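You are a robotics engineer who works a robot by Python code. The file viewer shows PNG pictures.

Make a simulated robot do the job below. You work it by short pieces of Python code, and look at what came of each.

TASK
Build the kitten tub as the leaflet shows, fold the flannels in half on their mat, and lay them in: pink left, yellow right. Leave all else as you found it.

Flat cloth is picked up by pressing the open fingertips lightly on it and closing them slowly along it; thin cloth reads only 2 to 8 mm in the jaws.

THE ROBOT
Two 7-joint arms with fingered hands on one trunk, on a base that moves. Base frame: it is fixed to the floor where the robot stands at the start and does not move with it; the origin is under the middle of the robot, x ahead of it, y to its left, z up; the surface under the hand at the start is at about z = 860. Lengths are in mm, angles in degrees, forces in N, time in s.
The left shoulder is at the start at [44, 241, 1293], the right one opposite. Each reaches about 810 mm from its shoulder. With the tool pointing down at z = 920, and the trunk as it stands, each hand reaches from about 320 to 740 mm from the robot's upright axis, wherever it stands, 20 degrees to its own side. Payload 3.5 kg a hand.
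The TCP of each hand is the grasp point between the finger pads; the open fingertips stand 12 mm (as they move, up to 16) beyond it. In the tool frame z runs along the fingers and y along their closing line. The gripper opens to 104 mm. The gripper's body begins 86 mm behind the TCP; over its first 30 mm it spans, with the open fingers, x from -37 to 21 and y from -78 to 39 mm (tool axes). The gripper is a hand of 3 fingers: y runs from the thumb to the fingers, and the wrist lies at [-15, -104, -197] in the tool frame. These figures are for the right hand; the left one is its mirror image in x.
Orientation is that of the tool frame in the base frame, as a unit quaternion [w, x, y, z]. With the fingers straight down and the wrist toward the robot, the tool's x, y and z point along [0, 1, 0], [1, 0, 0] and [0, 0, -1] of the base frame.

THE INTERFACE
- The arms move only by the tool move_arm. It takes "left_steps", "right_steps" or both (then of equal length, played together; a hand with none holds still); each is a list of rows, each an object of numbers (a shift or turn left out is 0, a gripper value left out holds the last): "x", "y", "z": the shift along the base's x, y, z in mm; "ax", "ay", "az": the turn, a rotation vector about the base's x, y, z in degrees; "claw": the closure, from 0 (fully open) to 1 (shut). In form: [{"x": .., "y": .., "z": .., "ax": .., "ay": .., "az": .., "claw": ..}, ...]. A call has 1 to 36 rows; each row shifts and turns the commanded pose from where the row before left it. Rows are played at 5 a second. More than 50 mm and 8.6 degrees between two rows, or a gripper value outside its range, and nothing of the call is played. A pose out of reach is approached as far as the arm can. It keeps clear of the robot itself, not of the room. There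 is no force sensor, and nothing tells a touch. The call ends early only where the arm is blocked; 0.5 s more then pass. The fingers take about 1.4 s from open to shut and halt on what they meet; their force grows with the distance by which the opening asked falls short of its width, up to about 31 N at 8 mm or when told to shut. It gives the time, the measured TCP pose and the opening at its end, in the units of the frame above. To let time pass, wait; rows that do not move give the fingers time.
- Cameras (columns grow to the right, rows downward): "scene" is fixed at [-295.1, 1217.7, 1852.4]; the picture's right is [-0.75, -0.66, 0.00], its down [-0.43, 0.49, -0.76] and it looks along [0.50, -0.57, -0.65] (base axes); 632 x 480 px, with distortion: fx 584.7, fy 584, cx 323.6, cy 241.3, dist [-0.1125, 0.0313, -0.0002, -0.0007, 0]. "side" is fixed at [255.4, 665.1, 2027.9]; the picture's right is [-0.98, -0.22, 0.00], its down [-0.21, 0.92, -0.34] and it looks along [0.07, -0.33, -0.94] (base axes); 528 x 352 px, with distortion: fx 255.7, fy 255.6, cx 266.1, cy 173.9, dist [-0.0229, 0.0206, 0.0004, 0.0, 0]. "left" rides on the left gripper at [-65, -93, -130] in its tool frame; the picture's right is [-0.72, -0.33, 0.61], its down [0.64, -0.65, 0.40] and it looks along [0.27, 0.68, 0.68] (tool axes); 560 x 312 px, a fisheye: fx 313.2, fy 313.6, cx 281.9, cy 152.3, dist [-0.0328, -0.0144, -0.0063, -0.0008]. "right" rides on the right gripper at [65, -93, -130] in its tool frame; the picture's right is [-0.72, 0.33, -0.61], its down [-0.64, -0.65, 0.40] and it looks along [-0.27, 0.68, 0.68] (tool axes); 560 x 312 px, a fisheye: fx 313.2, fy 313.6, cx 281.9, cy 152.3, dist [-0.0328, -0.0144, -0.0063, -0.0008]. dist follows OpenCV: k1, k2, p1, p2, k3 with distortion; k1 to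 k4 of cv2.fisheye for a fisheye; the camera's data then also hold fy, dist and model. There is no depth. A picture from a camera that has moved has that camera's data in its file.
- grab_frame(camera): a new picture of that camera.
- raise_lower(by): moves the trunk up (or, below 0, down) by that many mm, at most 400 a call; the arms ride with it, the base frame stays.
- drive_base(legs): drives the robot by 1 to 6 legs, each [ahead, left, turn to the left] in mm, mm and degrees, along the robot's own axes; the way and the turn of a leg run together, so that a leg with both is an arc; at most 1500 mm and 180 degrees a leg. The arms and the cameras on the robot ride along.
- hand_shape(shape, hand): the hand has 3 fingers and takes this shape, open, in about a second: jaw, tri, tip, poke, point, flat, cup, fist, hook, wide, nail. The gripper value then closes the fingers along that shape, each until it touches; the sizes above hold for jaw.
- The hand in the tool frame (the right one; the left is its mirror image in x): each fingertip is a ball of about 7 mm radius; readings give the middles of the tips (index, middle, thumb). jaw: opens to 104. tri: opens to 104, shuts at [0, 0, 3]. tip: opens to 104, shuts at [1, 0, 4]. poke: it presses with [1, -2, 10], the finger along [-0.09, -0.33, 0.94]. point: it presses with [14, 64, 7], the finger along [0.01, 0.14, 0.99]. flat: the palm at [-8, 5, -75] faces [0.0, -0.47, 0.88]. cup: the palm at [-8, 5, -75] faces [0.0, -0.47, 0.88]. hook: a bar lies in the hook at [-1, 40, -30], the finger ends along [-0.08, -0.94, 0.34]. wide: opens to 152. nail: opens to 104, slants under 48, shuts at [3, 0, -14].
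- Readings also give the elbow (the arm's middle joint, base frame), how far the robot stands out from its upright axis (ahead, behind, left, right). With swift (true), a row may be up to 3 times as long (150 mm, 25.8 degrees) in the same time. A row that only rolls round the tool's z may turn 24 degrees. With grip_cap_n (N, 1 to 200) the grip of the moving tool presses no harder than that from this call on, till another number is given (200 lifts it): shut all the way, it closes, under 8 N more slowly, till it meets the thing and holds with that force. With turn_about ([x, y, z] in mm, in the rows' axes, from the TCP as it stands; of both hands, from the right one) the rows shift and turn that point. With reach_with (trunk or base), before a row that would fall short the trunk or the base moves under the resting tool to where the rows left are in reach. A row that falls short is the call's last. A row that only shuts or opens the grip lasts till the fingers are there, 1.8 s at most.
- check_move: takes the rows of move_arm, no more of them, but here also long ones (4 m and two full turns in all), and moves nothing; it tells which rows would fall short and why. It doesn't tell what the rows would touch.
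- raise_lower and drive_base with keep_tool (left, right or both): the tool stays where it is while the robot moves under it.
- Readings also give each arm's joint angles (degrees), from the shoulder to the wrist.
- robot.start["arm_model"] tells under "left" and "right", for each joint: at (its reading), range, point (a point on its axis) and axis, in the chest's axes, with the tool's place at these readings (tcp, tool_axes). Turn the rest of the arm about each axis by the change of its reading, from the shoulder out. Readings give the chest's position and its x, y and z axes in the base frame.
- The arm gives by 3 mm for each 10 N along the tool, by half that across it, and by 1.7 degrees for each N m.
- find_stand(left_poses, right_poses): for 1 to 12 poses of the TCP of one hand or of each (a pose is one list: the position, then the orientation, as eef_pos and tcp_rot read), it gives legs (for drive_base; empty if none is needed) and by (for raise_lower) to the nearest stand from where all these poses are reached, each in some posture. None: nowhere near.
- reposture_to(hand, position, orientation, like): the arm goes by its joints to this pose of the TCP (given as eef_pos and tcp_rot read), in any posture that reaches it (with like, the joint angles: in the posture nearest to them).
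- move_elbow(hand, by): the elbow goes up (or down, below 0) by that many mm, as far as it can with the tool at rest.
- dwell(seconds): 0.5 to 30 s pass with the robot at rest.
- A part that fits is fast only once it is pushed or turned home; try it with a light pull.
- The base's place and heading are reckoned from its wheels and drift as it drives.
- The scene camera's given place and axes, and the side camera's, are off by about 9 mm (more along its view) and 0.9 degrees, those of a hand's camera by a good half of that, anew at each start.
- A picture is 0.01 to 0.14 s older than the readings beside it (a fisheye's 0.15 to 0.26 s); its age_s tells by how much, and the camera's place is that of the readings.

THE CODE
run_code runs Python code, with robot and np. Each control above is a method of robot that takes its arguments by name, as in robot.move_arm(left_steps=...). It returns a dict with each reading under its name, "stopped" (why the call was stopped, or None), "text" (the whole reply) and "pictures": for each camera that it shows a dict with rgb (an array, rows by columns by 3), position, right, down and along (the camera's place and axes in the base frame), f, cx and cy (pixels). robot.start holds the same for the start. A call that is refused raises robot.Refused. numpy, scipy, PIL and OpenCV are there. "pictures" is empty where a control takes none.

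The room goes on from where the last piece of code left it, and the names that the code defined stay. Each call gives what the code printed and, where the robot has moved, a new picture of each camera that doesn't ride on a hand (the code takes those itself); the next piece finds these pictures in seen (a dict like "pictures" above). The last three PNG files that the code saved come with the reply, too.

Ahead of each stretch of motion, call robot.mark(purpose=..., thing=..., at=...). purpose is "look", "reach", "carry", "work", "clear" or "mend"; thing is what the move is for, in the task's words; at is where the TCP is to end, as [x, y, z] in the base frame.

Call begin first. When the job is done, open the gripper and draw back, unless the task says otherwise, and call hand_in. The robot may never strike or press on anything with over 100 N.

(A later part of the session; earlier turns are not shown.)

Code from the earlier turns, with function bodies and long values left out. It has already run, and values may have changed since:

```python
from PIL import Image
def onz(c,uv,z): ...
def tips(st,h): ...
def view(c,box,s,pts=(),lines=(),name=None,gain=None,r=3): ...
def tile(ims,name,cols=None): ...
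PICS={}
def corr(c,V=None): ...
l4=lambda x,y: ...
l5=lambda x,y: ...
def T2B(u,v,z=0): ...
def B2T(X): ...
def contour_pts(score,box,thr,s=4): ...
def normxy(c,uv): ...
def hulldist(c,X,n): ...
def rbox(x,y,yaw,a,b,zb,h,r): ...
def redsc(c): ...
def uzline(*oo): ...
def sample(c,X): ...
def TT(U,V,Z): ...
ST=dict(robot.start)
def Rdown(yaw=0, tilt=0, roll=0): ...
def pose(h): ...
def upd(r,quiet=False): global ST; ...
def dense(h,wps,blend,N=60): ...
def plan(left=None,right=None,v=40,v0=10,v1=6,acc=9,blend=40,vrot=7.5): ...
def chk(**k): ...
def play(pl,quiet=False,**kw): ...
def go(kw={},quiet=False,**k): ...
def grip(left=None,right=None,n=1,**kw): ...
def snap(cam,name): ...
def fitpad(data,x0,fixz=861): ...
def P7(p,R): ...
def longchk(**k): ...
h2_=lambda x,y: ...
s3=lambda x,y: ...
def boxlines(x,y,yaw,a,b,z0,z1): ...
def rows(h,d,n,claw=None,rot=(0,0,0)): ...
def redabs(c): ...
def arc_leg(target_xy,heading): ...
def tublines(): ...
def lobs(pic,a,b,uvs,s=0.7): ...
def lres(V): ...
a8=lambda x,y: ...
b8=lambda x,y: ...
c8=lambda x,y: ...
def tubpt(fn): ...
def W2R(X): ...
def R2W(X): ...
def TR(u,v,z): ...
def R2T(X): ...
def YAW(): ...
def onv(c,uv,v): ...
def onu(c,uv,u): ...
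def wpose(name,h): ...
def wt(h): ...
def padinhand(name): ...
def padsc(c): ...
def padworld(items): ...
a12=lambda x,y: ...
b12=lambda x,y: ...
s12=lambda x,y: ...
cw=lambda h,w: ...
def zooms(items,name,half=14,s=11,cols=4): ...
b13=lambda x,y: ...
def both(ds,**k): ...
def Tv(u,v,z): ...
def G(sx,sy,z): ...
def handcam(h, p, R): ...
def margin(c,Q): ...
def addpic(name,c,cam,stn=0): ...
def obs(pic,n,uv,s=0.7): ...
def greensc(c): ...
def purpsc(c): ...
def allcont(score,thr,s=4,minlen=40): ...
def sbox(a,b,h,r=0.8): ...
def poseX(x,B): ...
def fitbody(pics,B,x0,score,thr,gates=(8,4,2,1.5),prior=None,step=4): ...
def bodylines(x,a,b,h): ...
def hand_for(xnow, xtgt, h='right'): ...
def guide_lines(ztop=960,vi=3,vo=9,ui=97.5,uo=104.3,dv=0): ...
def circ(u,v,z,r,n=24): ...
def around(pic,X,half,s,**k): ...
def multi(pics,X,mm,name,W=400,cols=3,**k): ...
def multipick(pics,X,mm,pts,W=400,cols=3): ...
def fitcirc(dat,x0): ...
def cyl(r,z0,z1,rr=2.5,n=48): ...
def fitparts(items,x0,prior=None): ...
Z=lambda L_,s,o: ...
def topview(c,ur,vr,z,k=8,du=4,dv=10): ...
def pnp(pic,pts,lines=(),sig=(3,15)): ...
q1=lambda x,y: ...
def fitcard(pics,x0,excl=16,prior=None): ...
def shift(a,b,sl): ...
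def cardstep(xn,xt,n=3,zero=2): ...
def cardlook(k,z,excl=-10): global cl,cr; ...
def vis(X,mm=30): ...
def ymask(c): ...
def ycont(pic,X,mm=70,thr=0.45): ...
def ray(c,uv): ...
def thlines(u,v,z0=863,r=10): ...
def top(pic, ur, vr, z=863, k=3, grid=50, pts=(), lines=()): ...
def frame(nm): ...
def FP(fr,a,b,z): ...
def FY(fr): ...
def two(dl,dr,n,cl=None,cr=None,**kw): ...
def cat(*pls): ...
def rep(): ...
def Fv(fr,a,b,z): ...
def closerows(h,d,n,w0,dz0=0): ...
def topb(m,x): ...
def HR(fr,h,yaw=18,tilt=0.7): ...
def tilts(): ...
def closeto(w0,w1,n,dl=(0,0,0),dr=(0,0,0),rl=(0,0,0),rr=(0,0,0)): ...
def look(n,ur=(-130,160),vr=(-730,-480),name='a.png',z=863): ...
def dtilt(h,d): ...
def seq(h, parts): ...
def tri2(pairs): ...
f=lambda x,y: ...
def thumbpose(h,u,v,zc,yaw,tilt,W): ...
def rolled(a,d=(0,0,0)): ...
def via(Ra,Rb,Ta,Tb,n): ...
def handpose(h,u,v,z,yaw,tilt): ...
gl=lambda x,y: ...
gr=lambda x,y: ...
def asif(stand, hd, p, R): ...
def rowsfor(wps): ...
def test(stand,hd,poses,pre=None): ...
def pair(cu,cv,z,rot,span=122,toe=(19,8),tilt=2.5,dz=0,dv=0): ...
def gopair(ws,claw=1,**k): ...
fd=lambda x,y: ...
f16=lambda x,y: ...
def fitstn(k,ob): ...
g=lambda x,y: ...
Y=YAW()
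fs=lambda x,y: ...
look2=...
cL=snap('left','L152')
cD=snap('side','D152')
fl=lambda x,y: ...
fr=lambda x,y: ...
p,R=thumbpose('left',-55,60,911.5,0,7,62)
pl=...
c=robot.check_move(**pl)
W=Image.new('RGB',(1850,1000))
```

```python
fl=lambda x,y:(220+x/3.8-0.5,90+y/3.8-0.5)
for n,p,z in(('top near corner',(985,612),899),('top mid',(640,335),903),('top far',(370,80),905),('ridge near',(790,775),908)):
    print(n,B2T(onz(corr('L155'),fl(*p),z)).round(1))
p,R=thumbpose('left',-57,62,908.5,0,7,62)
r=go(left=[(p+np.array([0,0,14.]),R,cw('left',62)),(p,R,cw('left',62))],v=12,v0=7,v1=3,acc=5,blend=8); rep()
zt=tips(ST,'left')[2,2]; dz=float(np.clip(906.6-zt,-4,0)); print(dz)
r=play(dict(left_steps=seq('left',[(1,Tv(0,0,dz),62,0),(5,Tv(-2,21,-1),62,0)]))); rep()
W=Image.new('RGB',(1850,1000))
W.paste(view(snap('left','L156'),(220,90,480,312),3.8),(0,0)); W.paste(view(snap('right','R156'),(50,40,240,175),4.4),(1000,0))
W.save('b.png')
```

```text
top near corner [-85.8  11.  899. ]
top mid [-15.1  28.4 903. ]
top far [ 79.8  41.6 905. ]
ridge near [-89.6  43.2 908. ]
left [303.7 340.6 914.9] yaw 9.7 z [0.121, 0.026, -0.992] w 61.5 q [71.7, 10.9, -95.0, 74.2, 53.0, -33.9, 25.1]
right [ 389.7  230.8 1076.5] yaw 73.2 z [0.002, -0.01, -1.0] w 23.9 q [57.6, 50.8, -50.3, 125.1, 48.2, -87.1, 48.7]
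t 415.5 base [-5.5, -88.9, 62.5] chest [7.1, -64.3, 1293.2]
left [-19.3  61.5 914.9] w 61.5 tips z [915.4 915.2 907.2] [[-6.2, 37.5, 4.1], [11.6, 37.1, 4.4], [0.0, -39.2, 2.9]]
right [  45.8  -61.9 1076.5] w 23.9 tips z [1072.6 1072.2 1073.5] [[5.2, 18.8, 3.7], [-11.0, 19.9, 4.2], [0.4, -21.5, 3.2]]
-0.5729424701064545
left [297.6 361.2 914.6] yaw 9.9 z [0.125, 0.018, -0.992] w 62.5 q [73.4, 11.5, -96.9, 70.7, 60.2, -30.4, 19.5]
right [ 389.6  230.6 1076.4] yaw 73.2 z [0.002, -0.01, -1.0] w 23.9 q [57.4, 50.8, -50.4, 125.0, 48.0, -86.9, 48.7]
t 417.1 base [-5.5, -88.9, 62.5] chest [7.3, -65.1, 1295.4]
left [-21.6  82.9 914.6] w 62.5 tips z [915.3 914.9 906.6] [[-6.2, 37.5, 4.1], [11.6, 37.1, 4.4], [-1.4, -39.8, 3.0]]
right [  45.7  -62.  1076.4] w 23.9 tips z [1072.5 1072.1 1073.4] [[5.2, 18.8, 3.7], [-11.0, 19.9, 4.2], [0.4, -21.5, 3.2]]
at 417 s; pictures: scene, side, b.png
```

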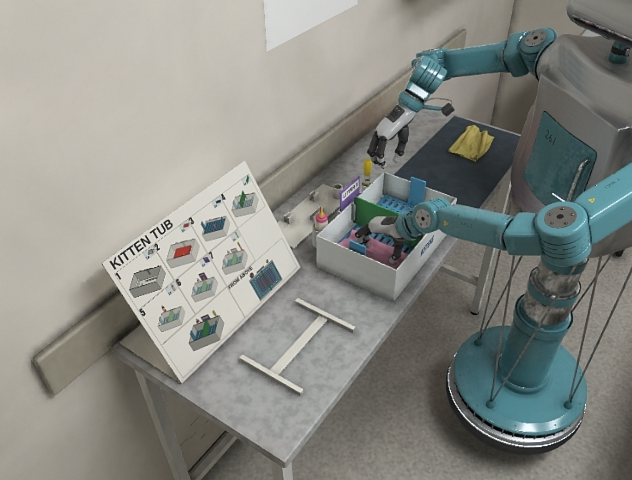

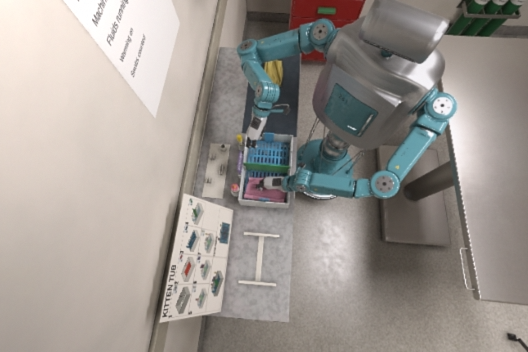

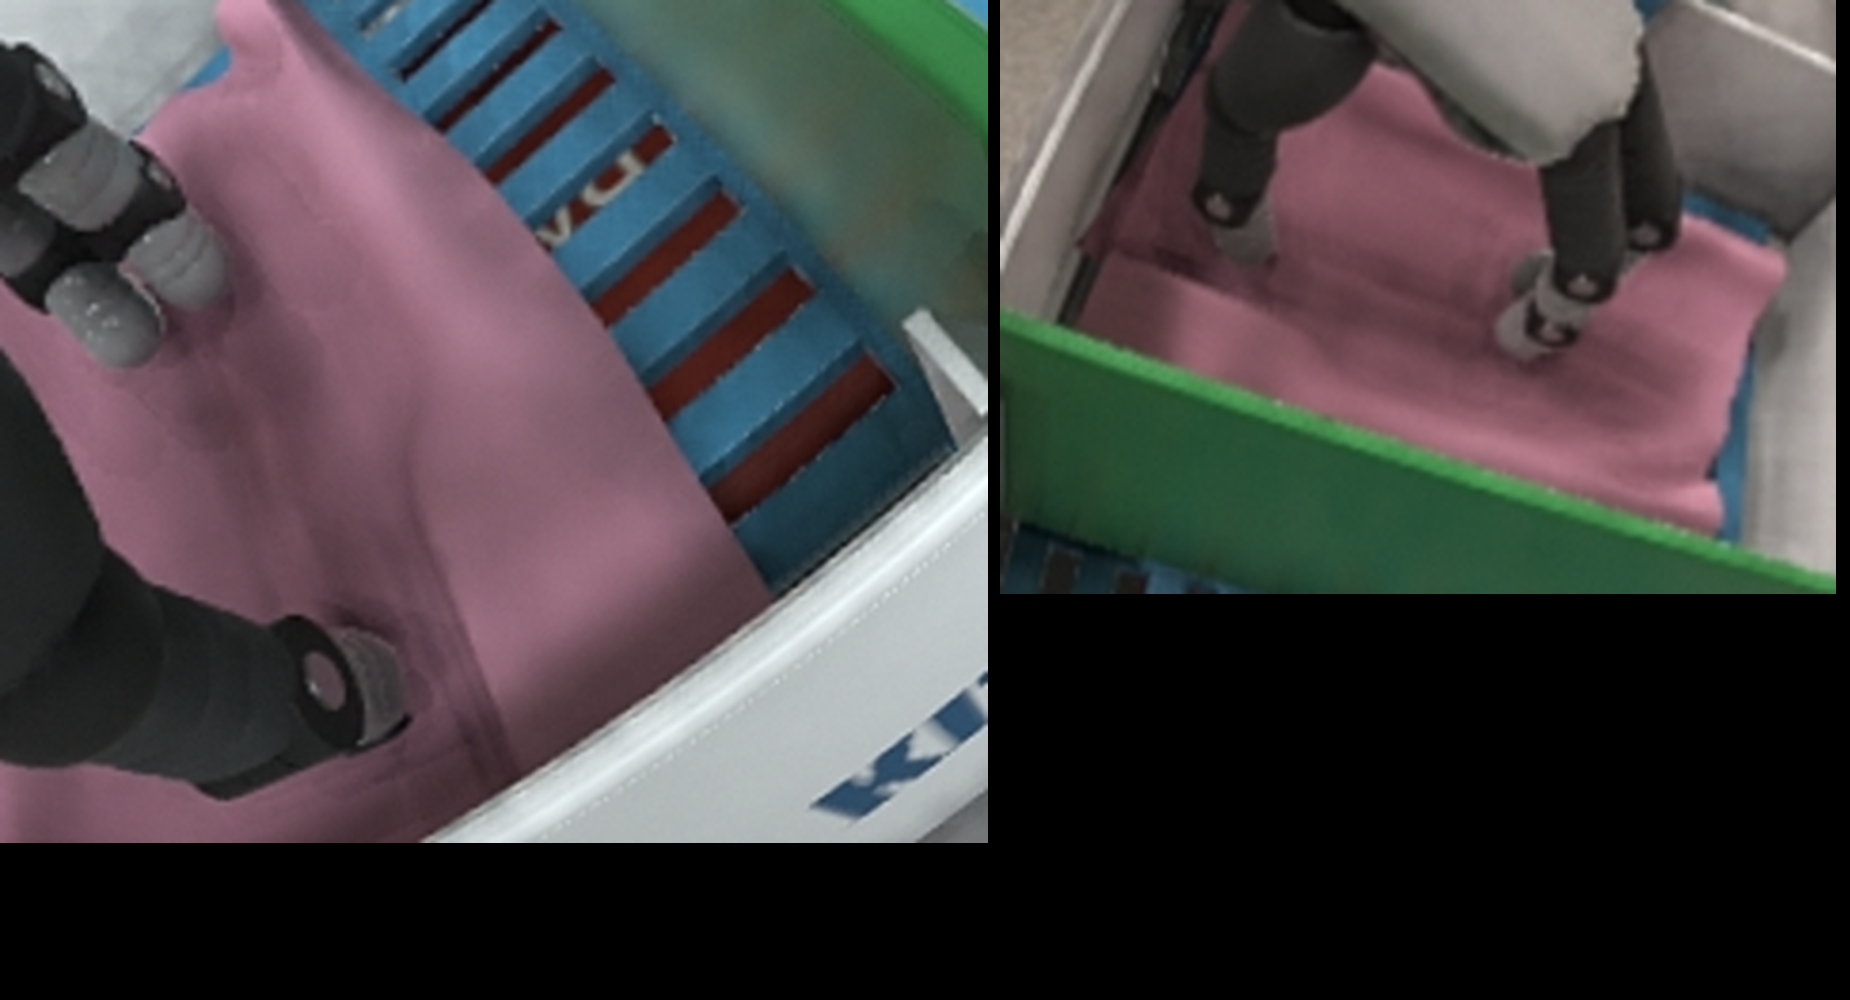

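```python
fr=lambda x,y:(50+(x-1000)/4.4-0.5,40+y/4.4-0.5)
print('lower before',B2T(onz(corr('R155'),fr(1060,325),895)).round(1),'now',B2T(onz(corr('R156'),fr(1078,247),895)).round(1))
print('crease far before',B2T(onz(corr('R155'),fr(1775,270),915)).round(1),'now',B2T(onz(corr('R156'),fr(1785,268),915)).round(1))
r=play(dict(left_steps=seq('left',[(4,Tv(8,-4,45),62,0)]))); rep()
W=Image.new('RGB',(1850,1500))
W.paste(view(snap('left','L157'),(220,90,480,312),3.8),(0,0)); W.paste(view(snap('right','R157'),(50,40,240,175),4.4),(1000,0))
W.paste(view(snap('side','D157'),(240,160,300,210),12),(0,870)); W.paste(view(snap('scene','S157'),(330,215,420,280),9),(1000,870))
W.save('b.png')
```

```text
lower before [-98.9  48.7 895. ] now [-102.1   70.8  895. ]
crease far before [ 89.  126.9 915. ] now [ 92.3 129.  915. ]
left [306.9 358.6 957.3] yaw 9.9 z [0.126, 0.022, -0.992] w 62.9 q [77.1, 12.1, -94.6, 75.0, 61.1, -35.5, 21.3]
right [ 389.7  230.8 1076.4] yaw 73.2 z [0.002, -0.01, -1.0] w 23.9 q [57.5, 50.8, -50.4, 125.0, 48.0, -86.9, 48.7]
t 418.6 base [-5.5, -88.9, 62.5] chest [7.5, -64.9, 1295.4]
left [-12.9  78.6 957.3] w 62.9 tips z [958.  957.7 949.8] [[-6.2, 37.5, 4.1], [11.6, 37.1, 4.4], [0.7, -38.5, 2.6]]
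right [  45.8  -61.9 1076.4] w 23.9 tips z [1072.5 1072.1 1073.4] [[5.2, 18.8, 3.7], [-11.0, 19.9, 4.2], [0.4, -21.5, 3.2]]
at 419 s; pictures: scene, side, b.png
```

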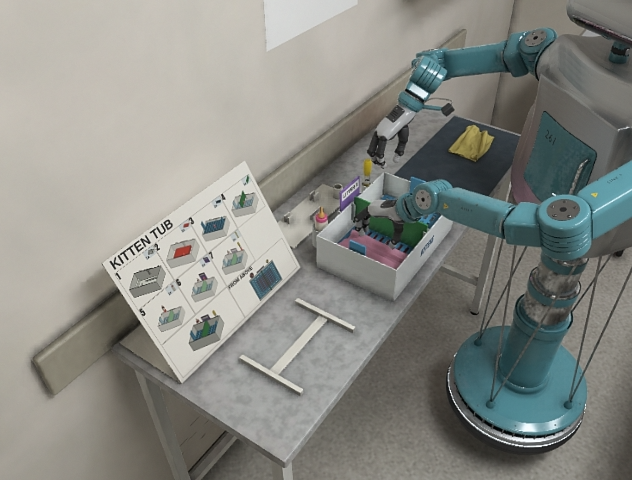

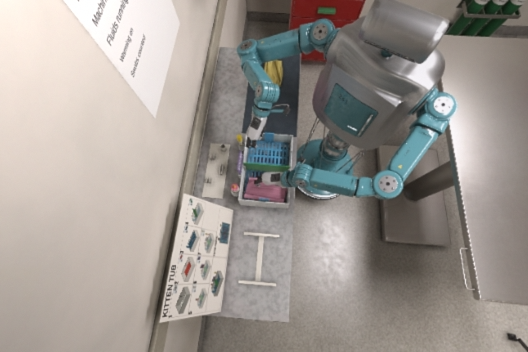

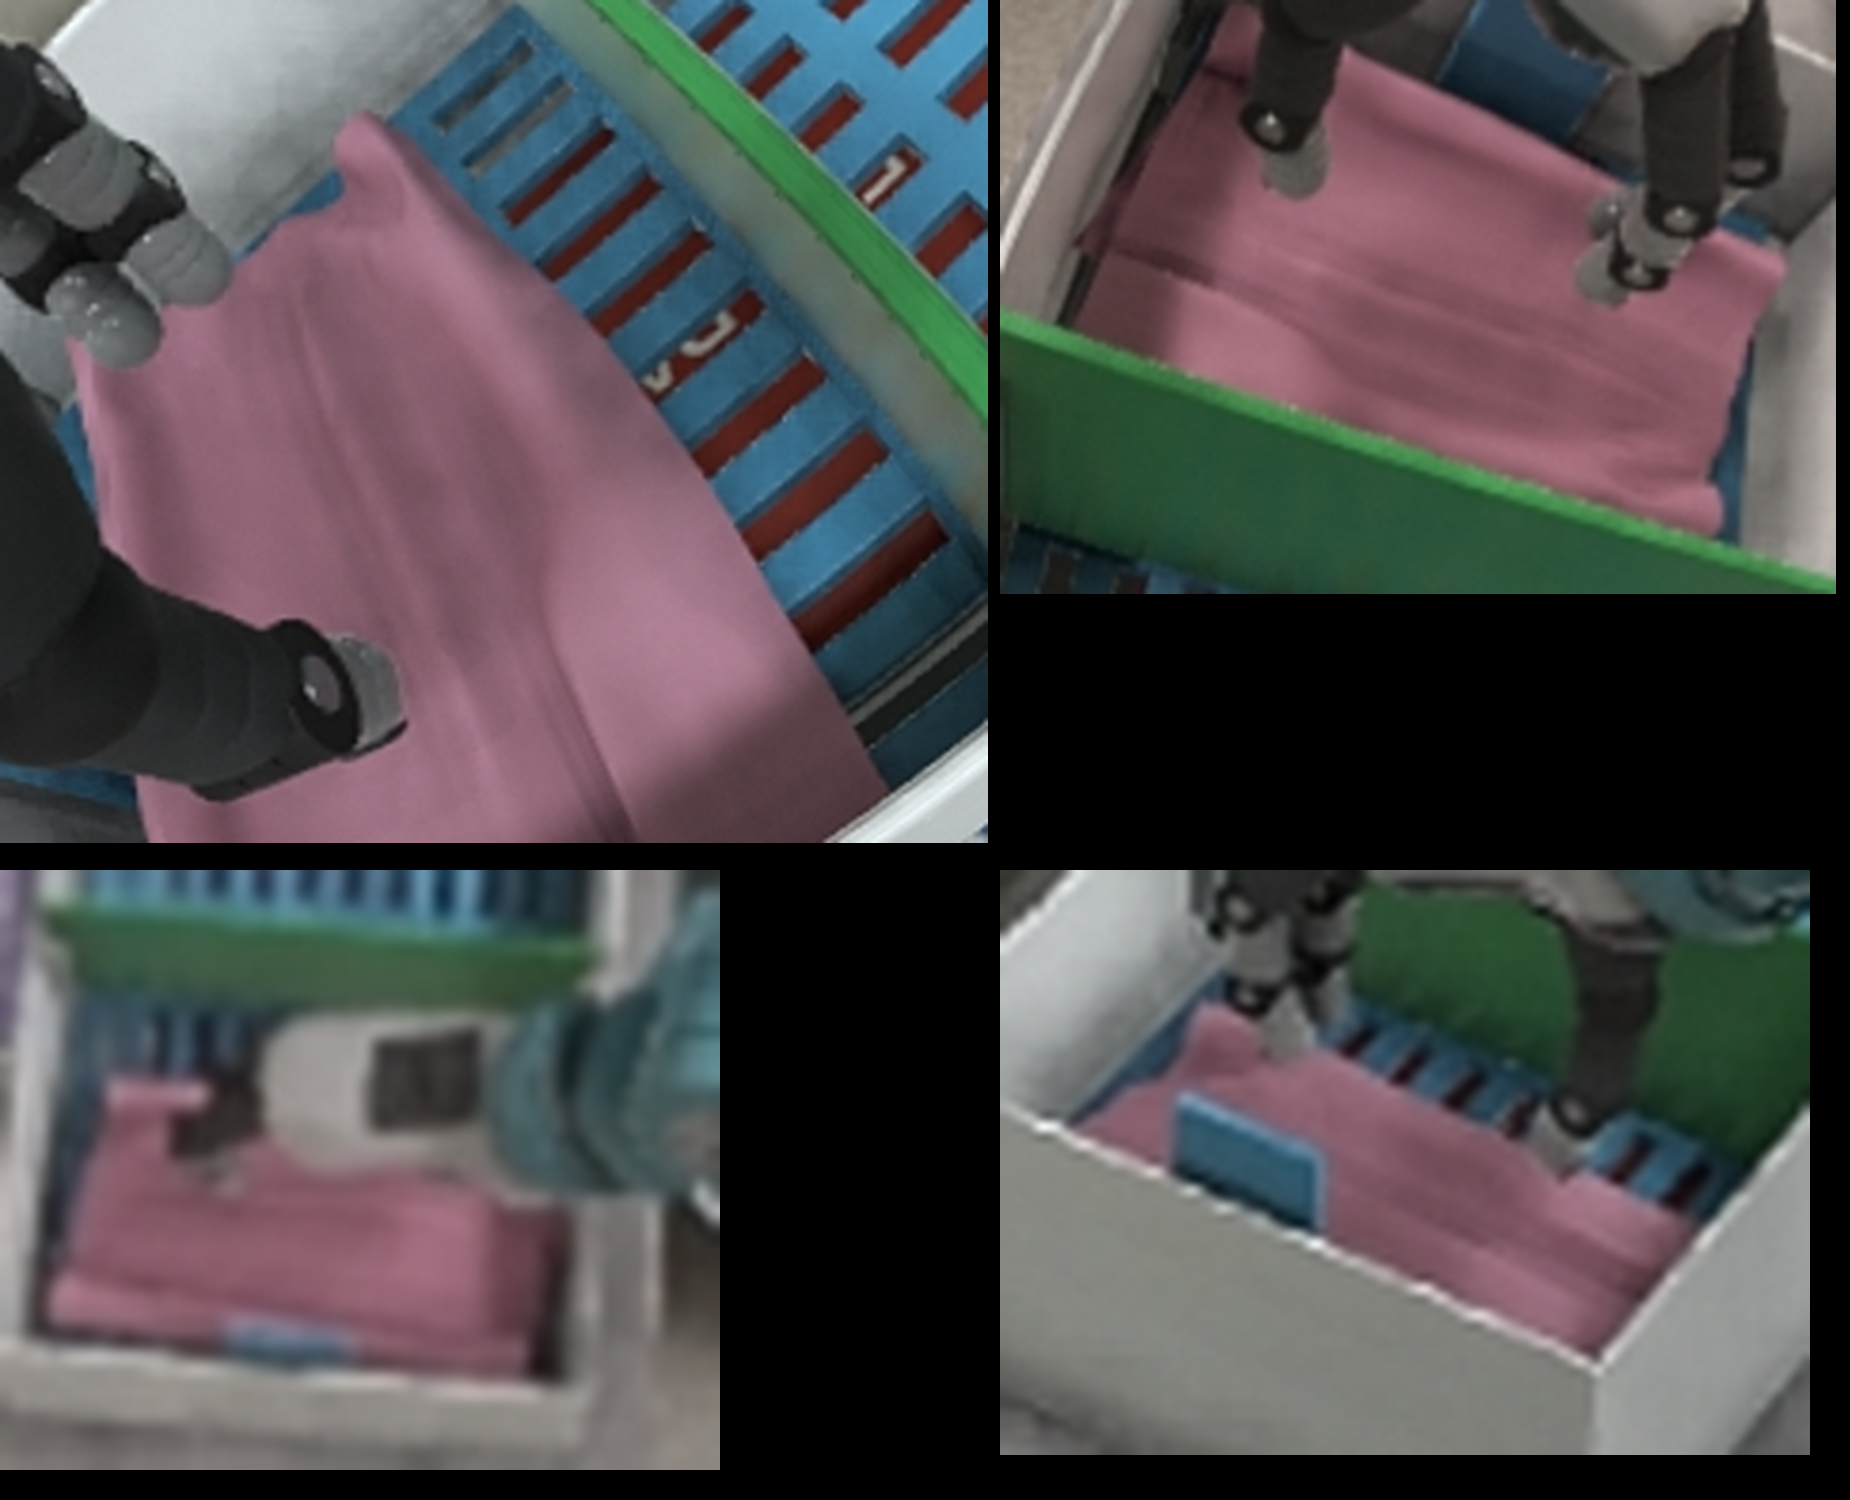

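```python
look2(158,'a.png'); rep()
tile([top('L158',(-130,130),(-20,190),z=902,k=3),top('R158',(-130,130),(-20,190),z=902,k=3),top('D158',(-130,130),(-20,190),z=902,k=3)],'b.png',3)
```

```text
left [-12.9  78.6 957.3] w 62.9 tips z [958.  957.7 949.8] [[-6.2, 37.5, 4.1], [11.6, 37.1, 4.4], [0.7, -38.5, 2.6]]
right [  45.8  -61.9 1076.4] w 23.9 tips z [1072.5 1072.1 1073.4] [[5.2, 18.8, 3.7], [-11.0, 19.9, 4.2], [0.4, -21.5, 3.2]]
at 419 s; pictures: a.png, b.png
```

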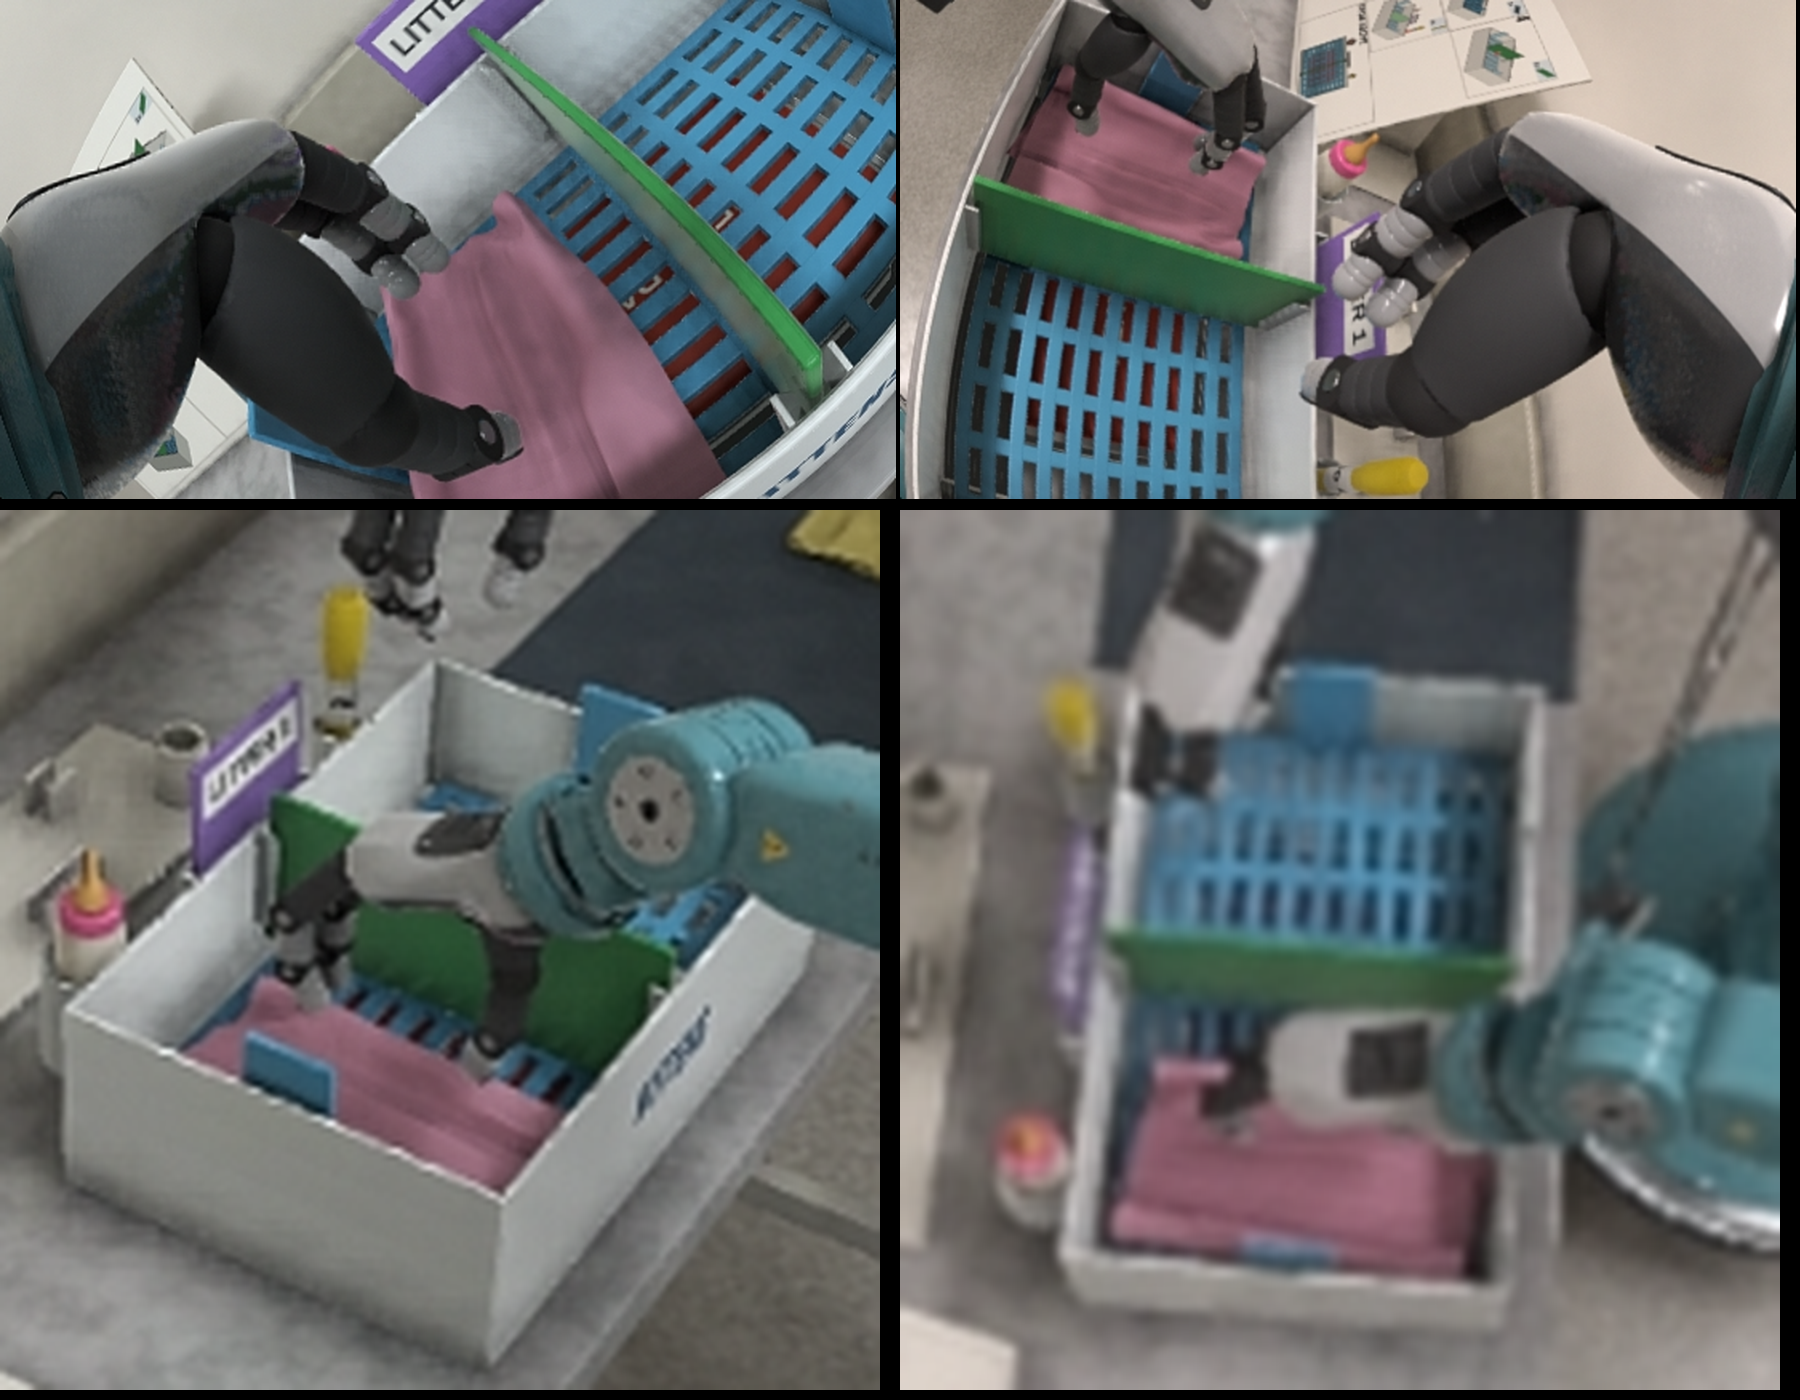

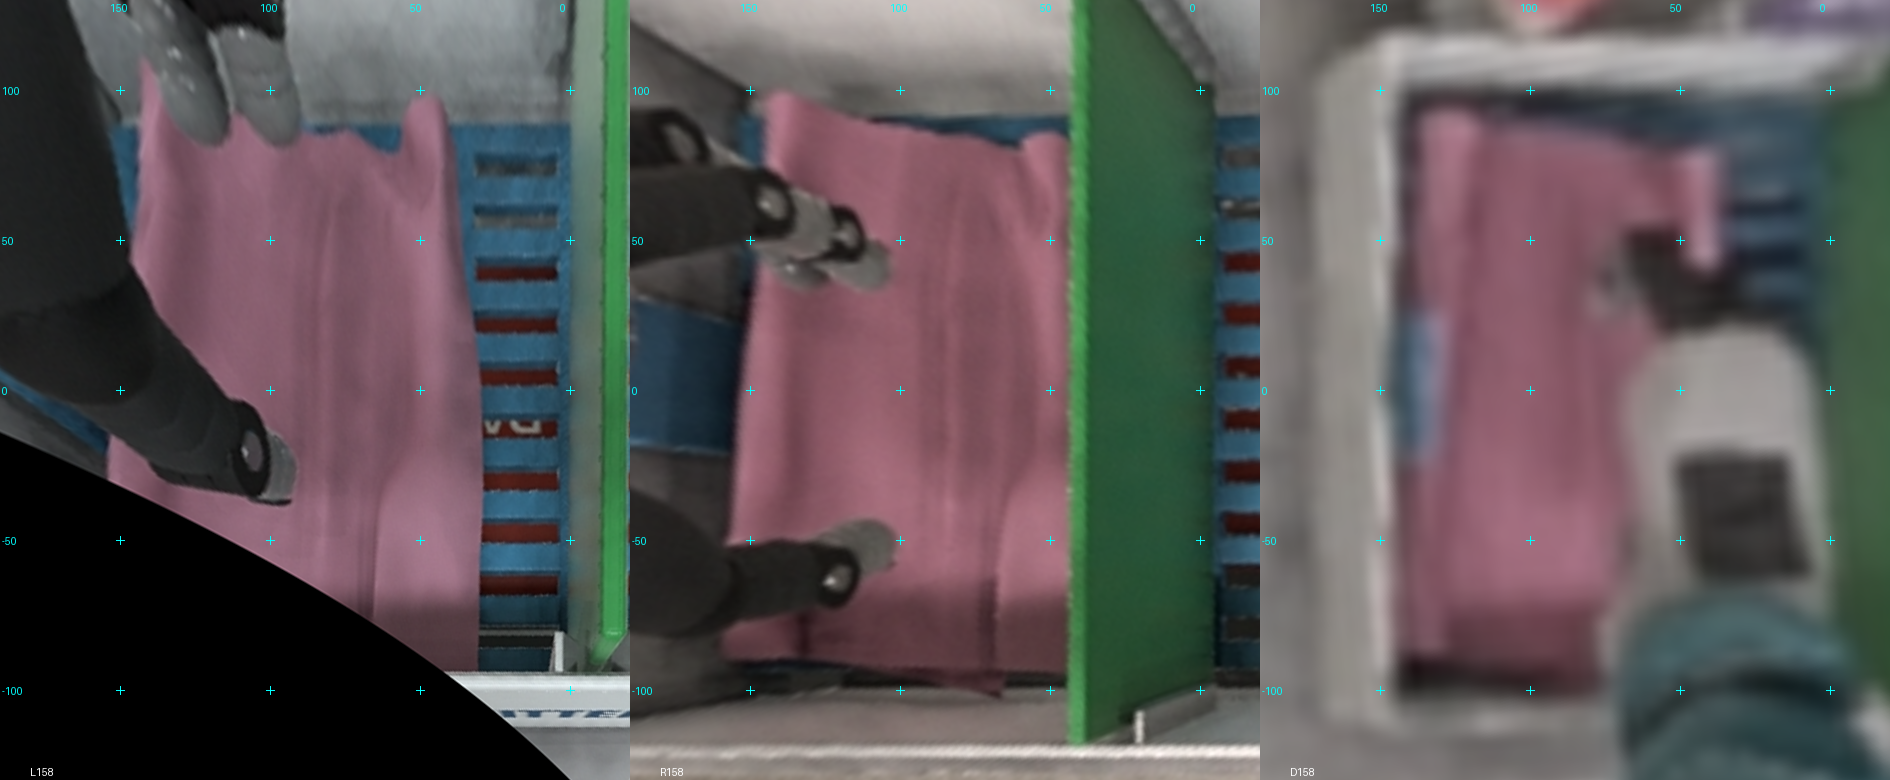

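```python
print([k for k in PICS if k[0] in 'SD'][:40])
from PIL import ImageOps
def enh(im,lo=60,hi=190):
    a=np.asarray(im.convert('L')).astype(float); return Image.fromarray(np.clip((a-lo)/(hi-lo)*255,0,255).astype(np.uint8)).convert('RGB')
ims=[]
for n in (153,154,155,156,157,158):
    for c in 'LR':
        if c+str(n) in PICS: ims.append(enh(top(c+str(n),(-120,110),(0,170),z=901,k=2.2),70,170))
tile(ims,'a.png',5)
k0=[k for k in PICS if k[0]=='D'][0]; k1=[k for k in PICS if k[0]=='S'][0]
tile([top(k0,(-160,170),(-780,-190),z=862,k=1.5),top(k1,(-160,170),(-780,-190),z=862,k=1.5)],'b.png',2)
```

```text
['S0', 'D0', 'S1', 'D1', 'S2', 'S3', 'D3', 'S4', 'D4', 'S5', 'S6', 'S8', 'D8', 'D9', 'D12', 'S12', 'S13', 'S15', 'S16', 'S19', 'D19', 'S46', 'S47', 'S49', 'D49', 'S50', 'S51', 'D51', 'S54', 'D54', 'S58', 'D58', 'S59', 'D59', 'S60', 'D60', 'S61', 'D61', 'S62', 'D62']
at 419 s; pictures: a.png, b.png
```

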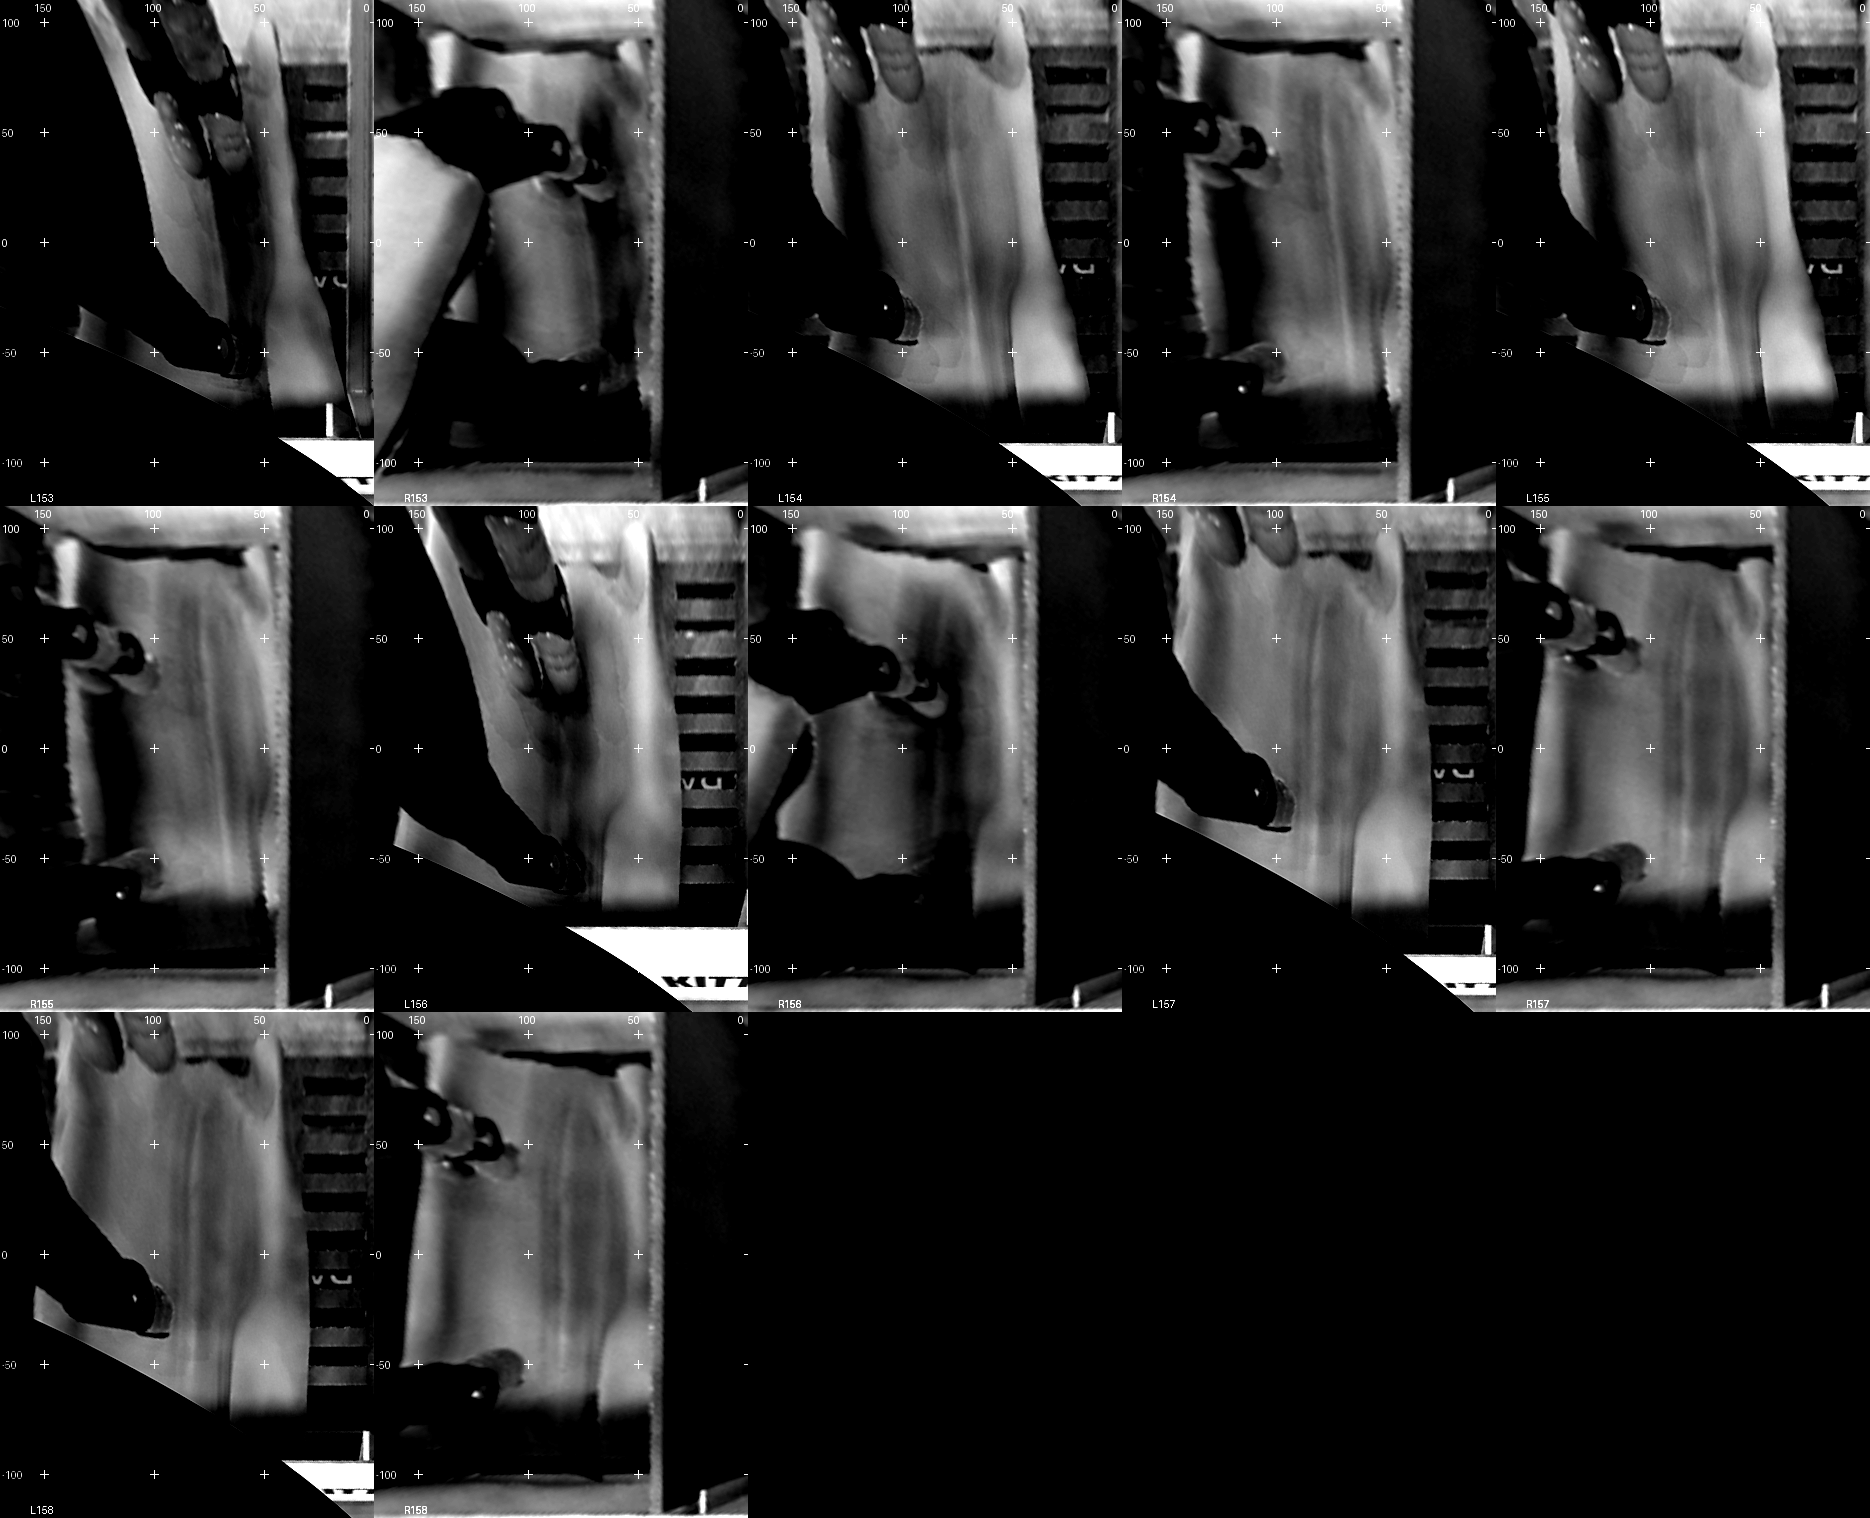

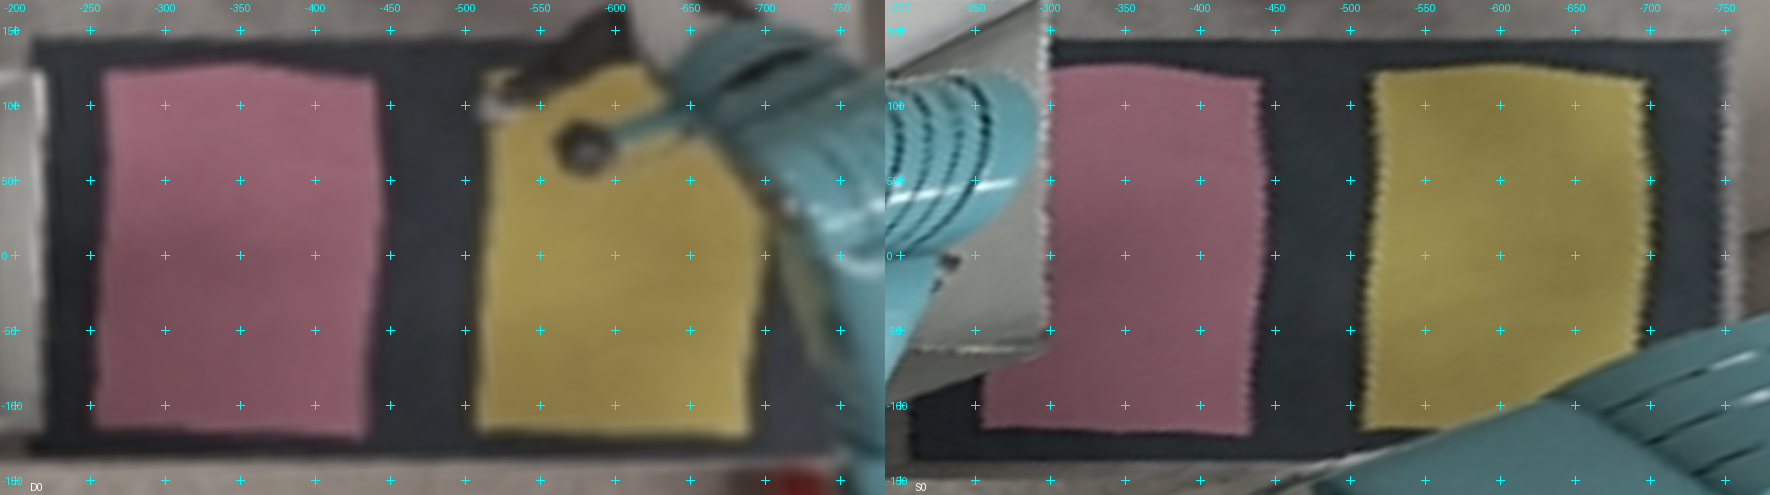

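```python
ims=[view(corr('L158'),(260,100,380,220),7.5),view(corr('R158'),(150,70,250,170),9),view(corr('R158'),(55,35,155,135),9),view(corr('S158'),(330,220,420,290),10)]
W=Image.new('RGB',(1800,1800))
for i,im in enumerate(ims): W.paste(im,(900*(i%2),900*(i//2)))
W.save('a.png')
```

```text
at 419 s; pictures: a.png
```

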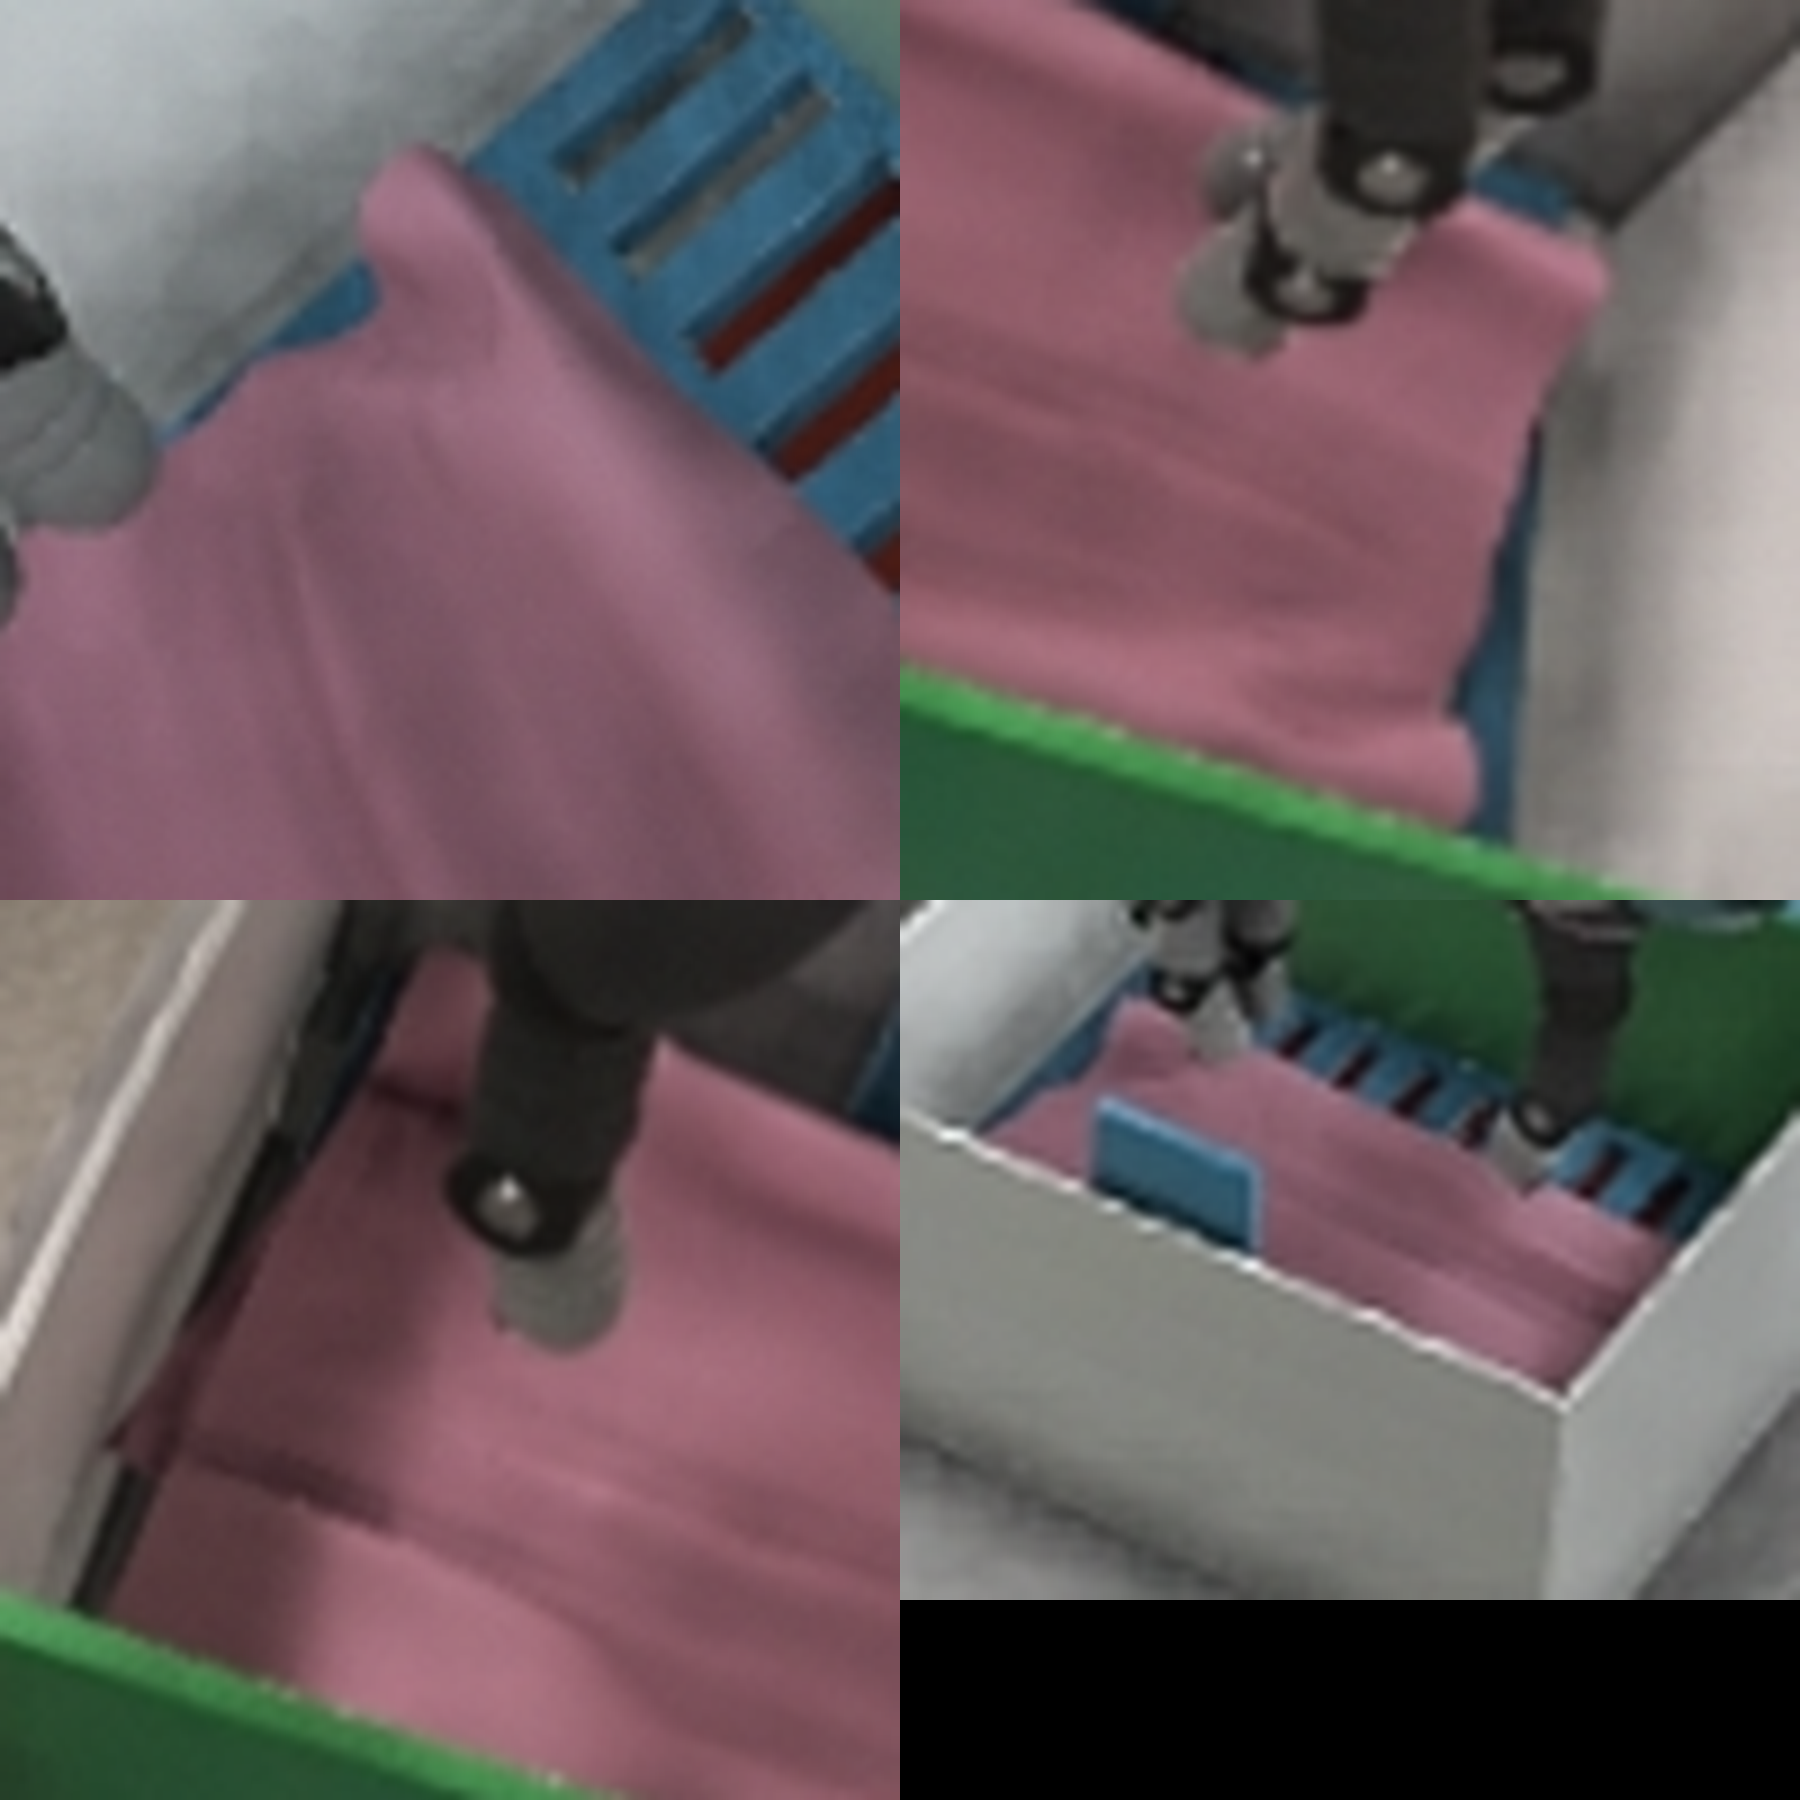

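```python
p0,R0=thumbpose('left',-69,44,930,0,7,62); p1,R1=thumbpose('left',-69,43,904,0,7,62)
pl=plan(left=[(p0,R0,cw('left',62)),(p1,R1,cw('left',62))],v=20,v0=8,v1=4,blend=20)
print(len(pl['left_steps']), robot.check_move(**pl)['text'][:200])
robot.mark(purpose='mend',thing='pink flannel, overhanging top layer',at=[float(x) for x in p1])
play(pl); rep(); print([R2T(x).round(1) for x in tips(ST,'left')])
look2(159,'a.png')
tile([top('L159',(-130,130),(-20,190),z=902,k=3),top('R159',(-130,130),(-20,190),z=902,k=3),top('D159',(-130,130),(-20,190),z=902,k=3)],'b.png',3)
```

```text
5 every row is in reach
left fingertips at the last pose, as now bent (base frame): [[333.0, 322.0, 913.0], [330.0, 339.0, 913.0], [257.0, 314.0, 904.0]]
left [294.4 320.6 914.5] yaw 10.2 z [0.116, 0.02, -0.993] w 62.9 q [71.7, 12.6, -96.3, 80.0, 47.4, -35.7, 32.5]
right [ 388.9  229.4 1076.1] yaw 73.2 z [0.003, -0.009, -1.0] w 23.9 q [57.7, 50.8, -50.3, 125.1, 48.2, -87.1, 48.7]
t 420.1 base [-5.5, -88.9, 62.5] chest [7.5, -63.1, 1293.0]
left [-32.   43.5 914.5] w 62.9 tips z [914.8 914.5 906.5] [[-6.2, 37.5, 4.1], [11.6, 37.1, 4.4], [0.9, -40.2, 3.3]]
right [  44.8  -63.1 1076.1] w 23.9 tips z [1072.2 1071.8 1073.1] [[5.2, 18.8, 3.7], [-11.0, 19.9, 4.2], [0.4, -21.5, 3.2]]
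[array([  5.7,  37.2, 914.8]), array([  5.4,  55. , 914.5]), array([-71.5,  44.4, 906.5])]
at 420 s; pictures: scene, side, a.png, b.png
```

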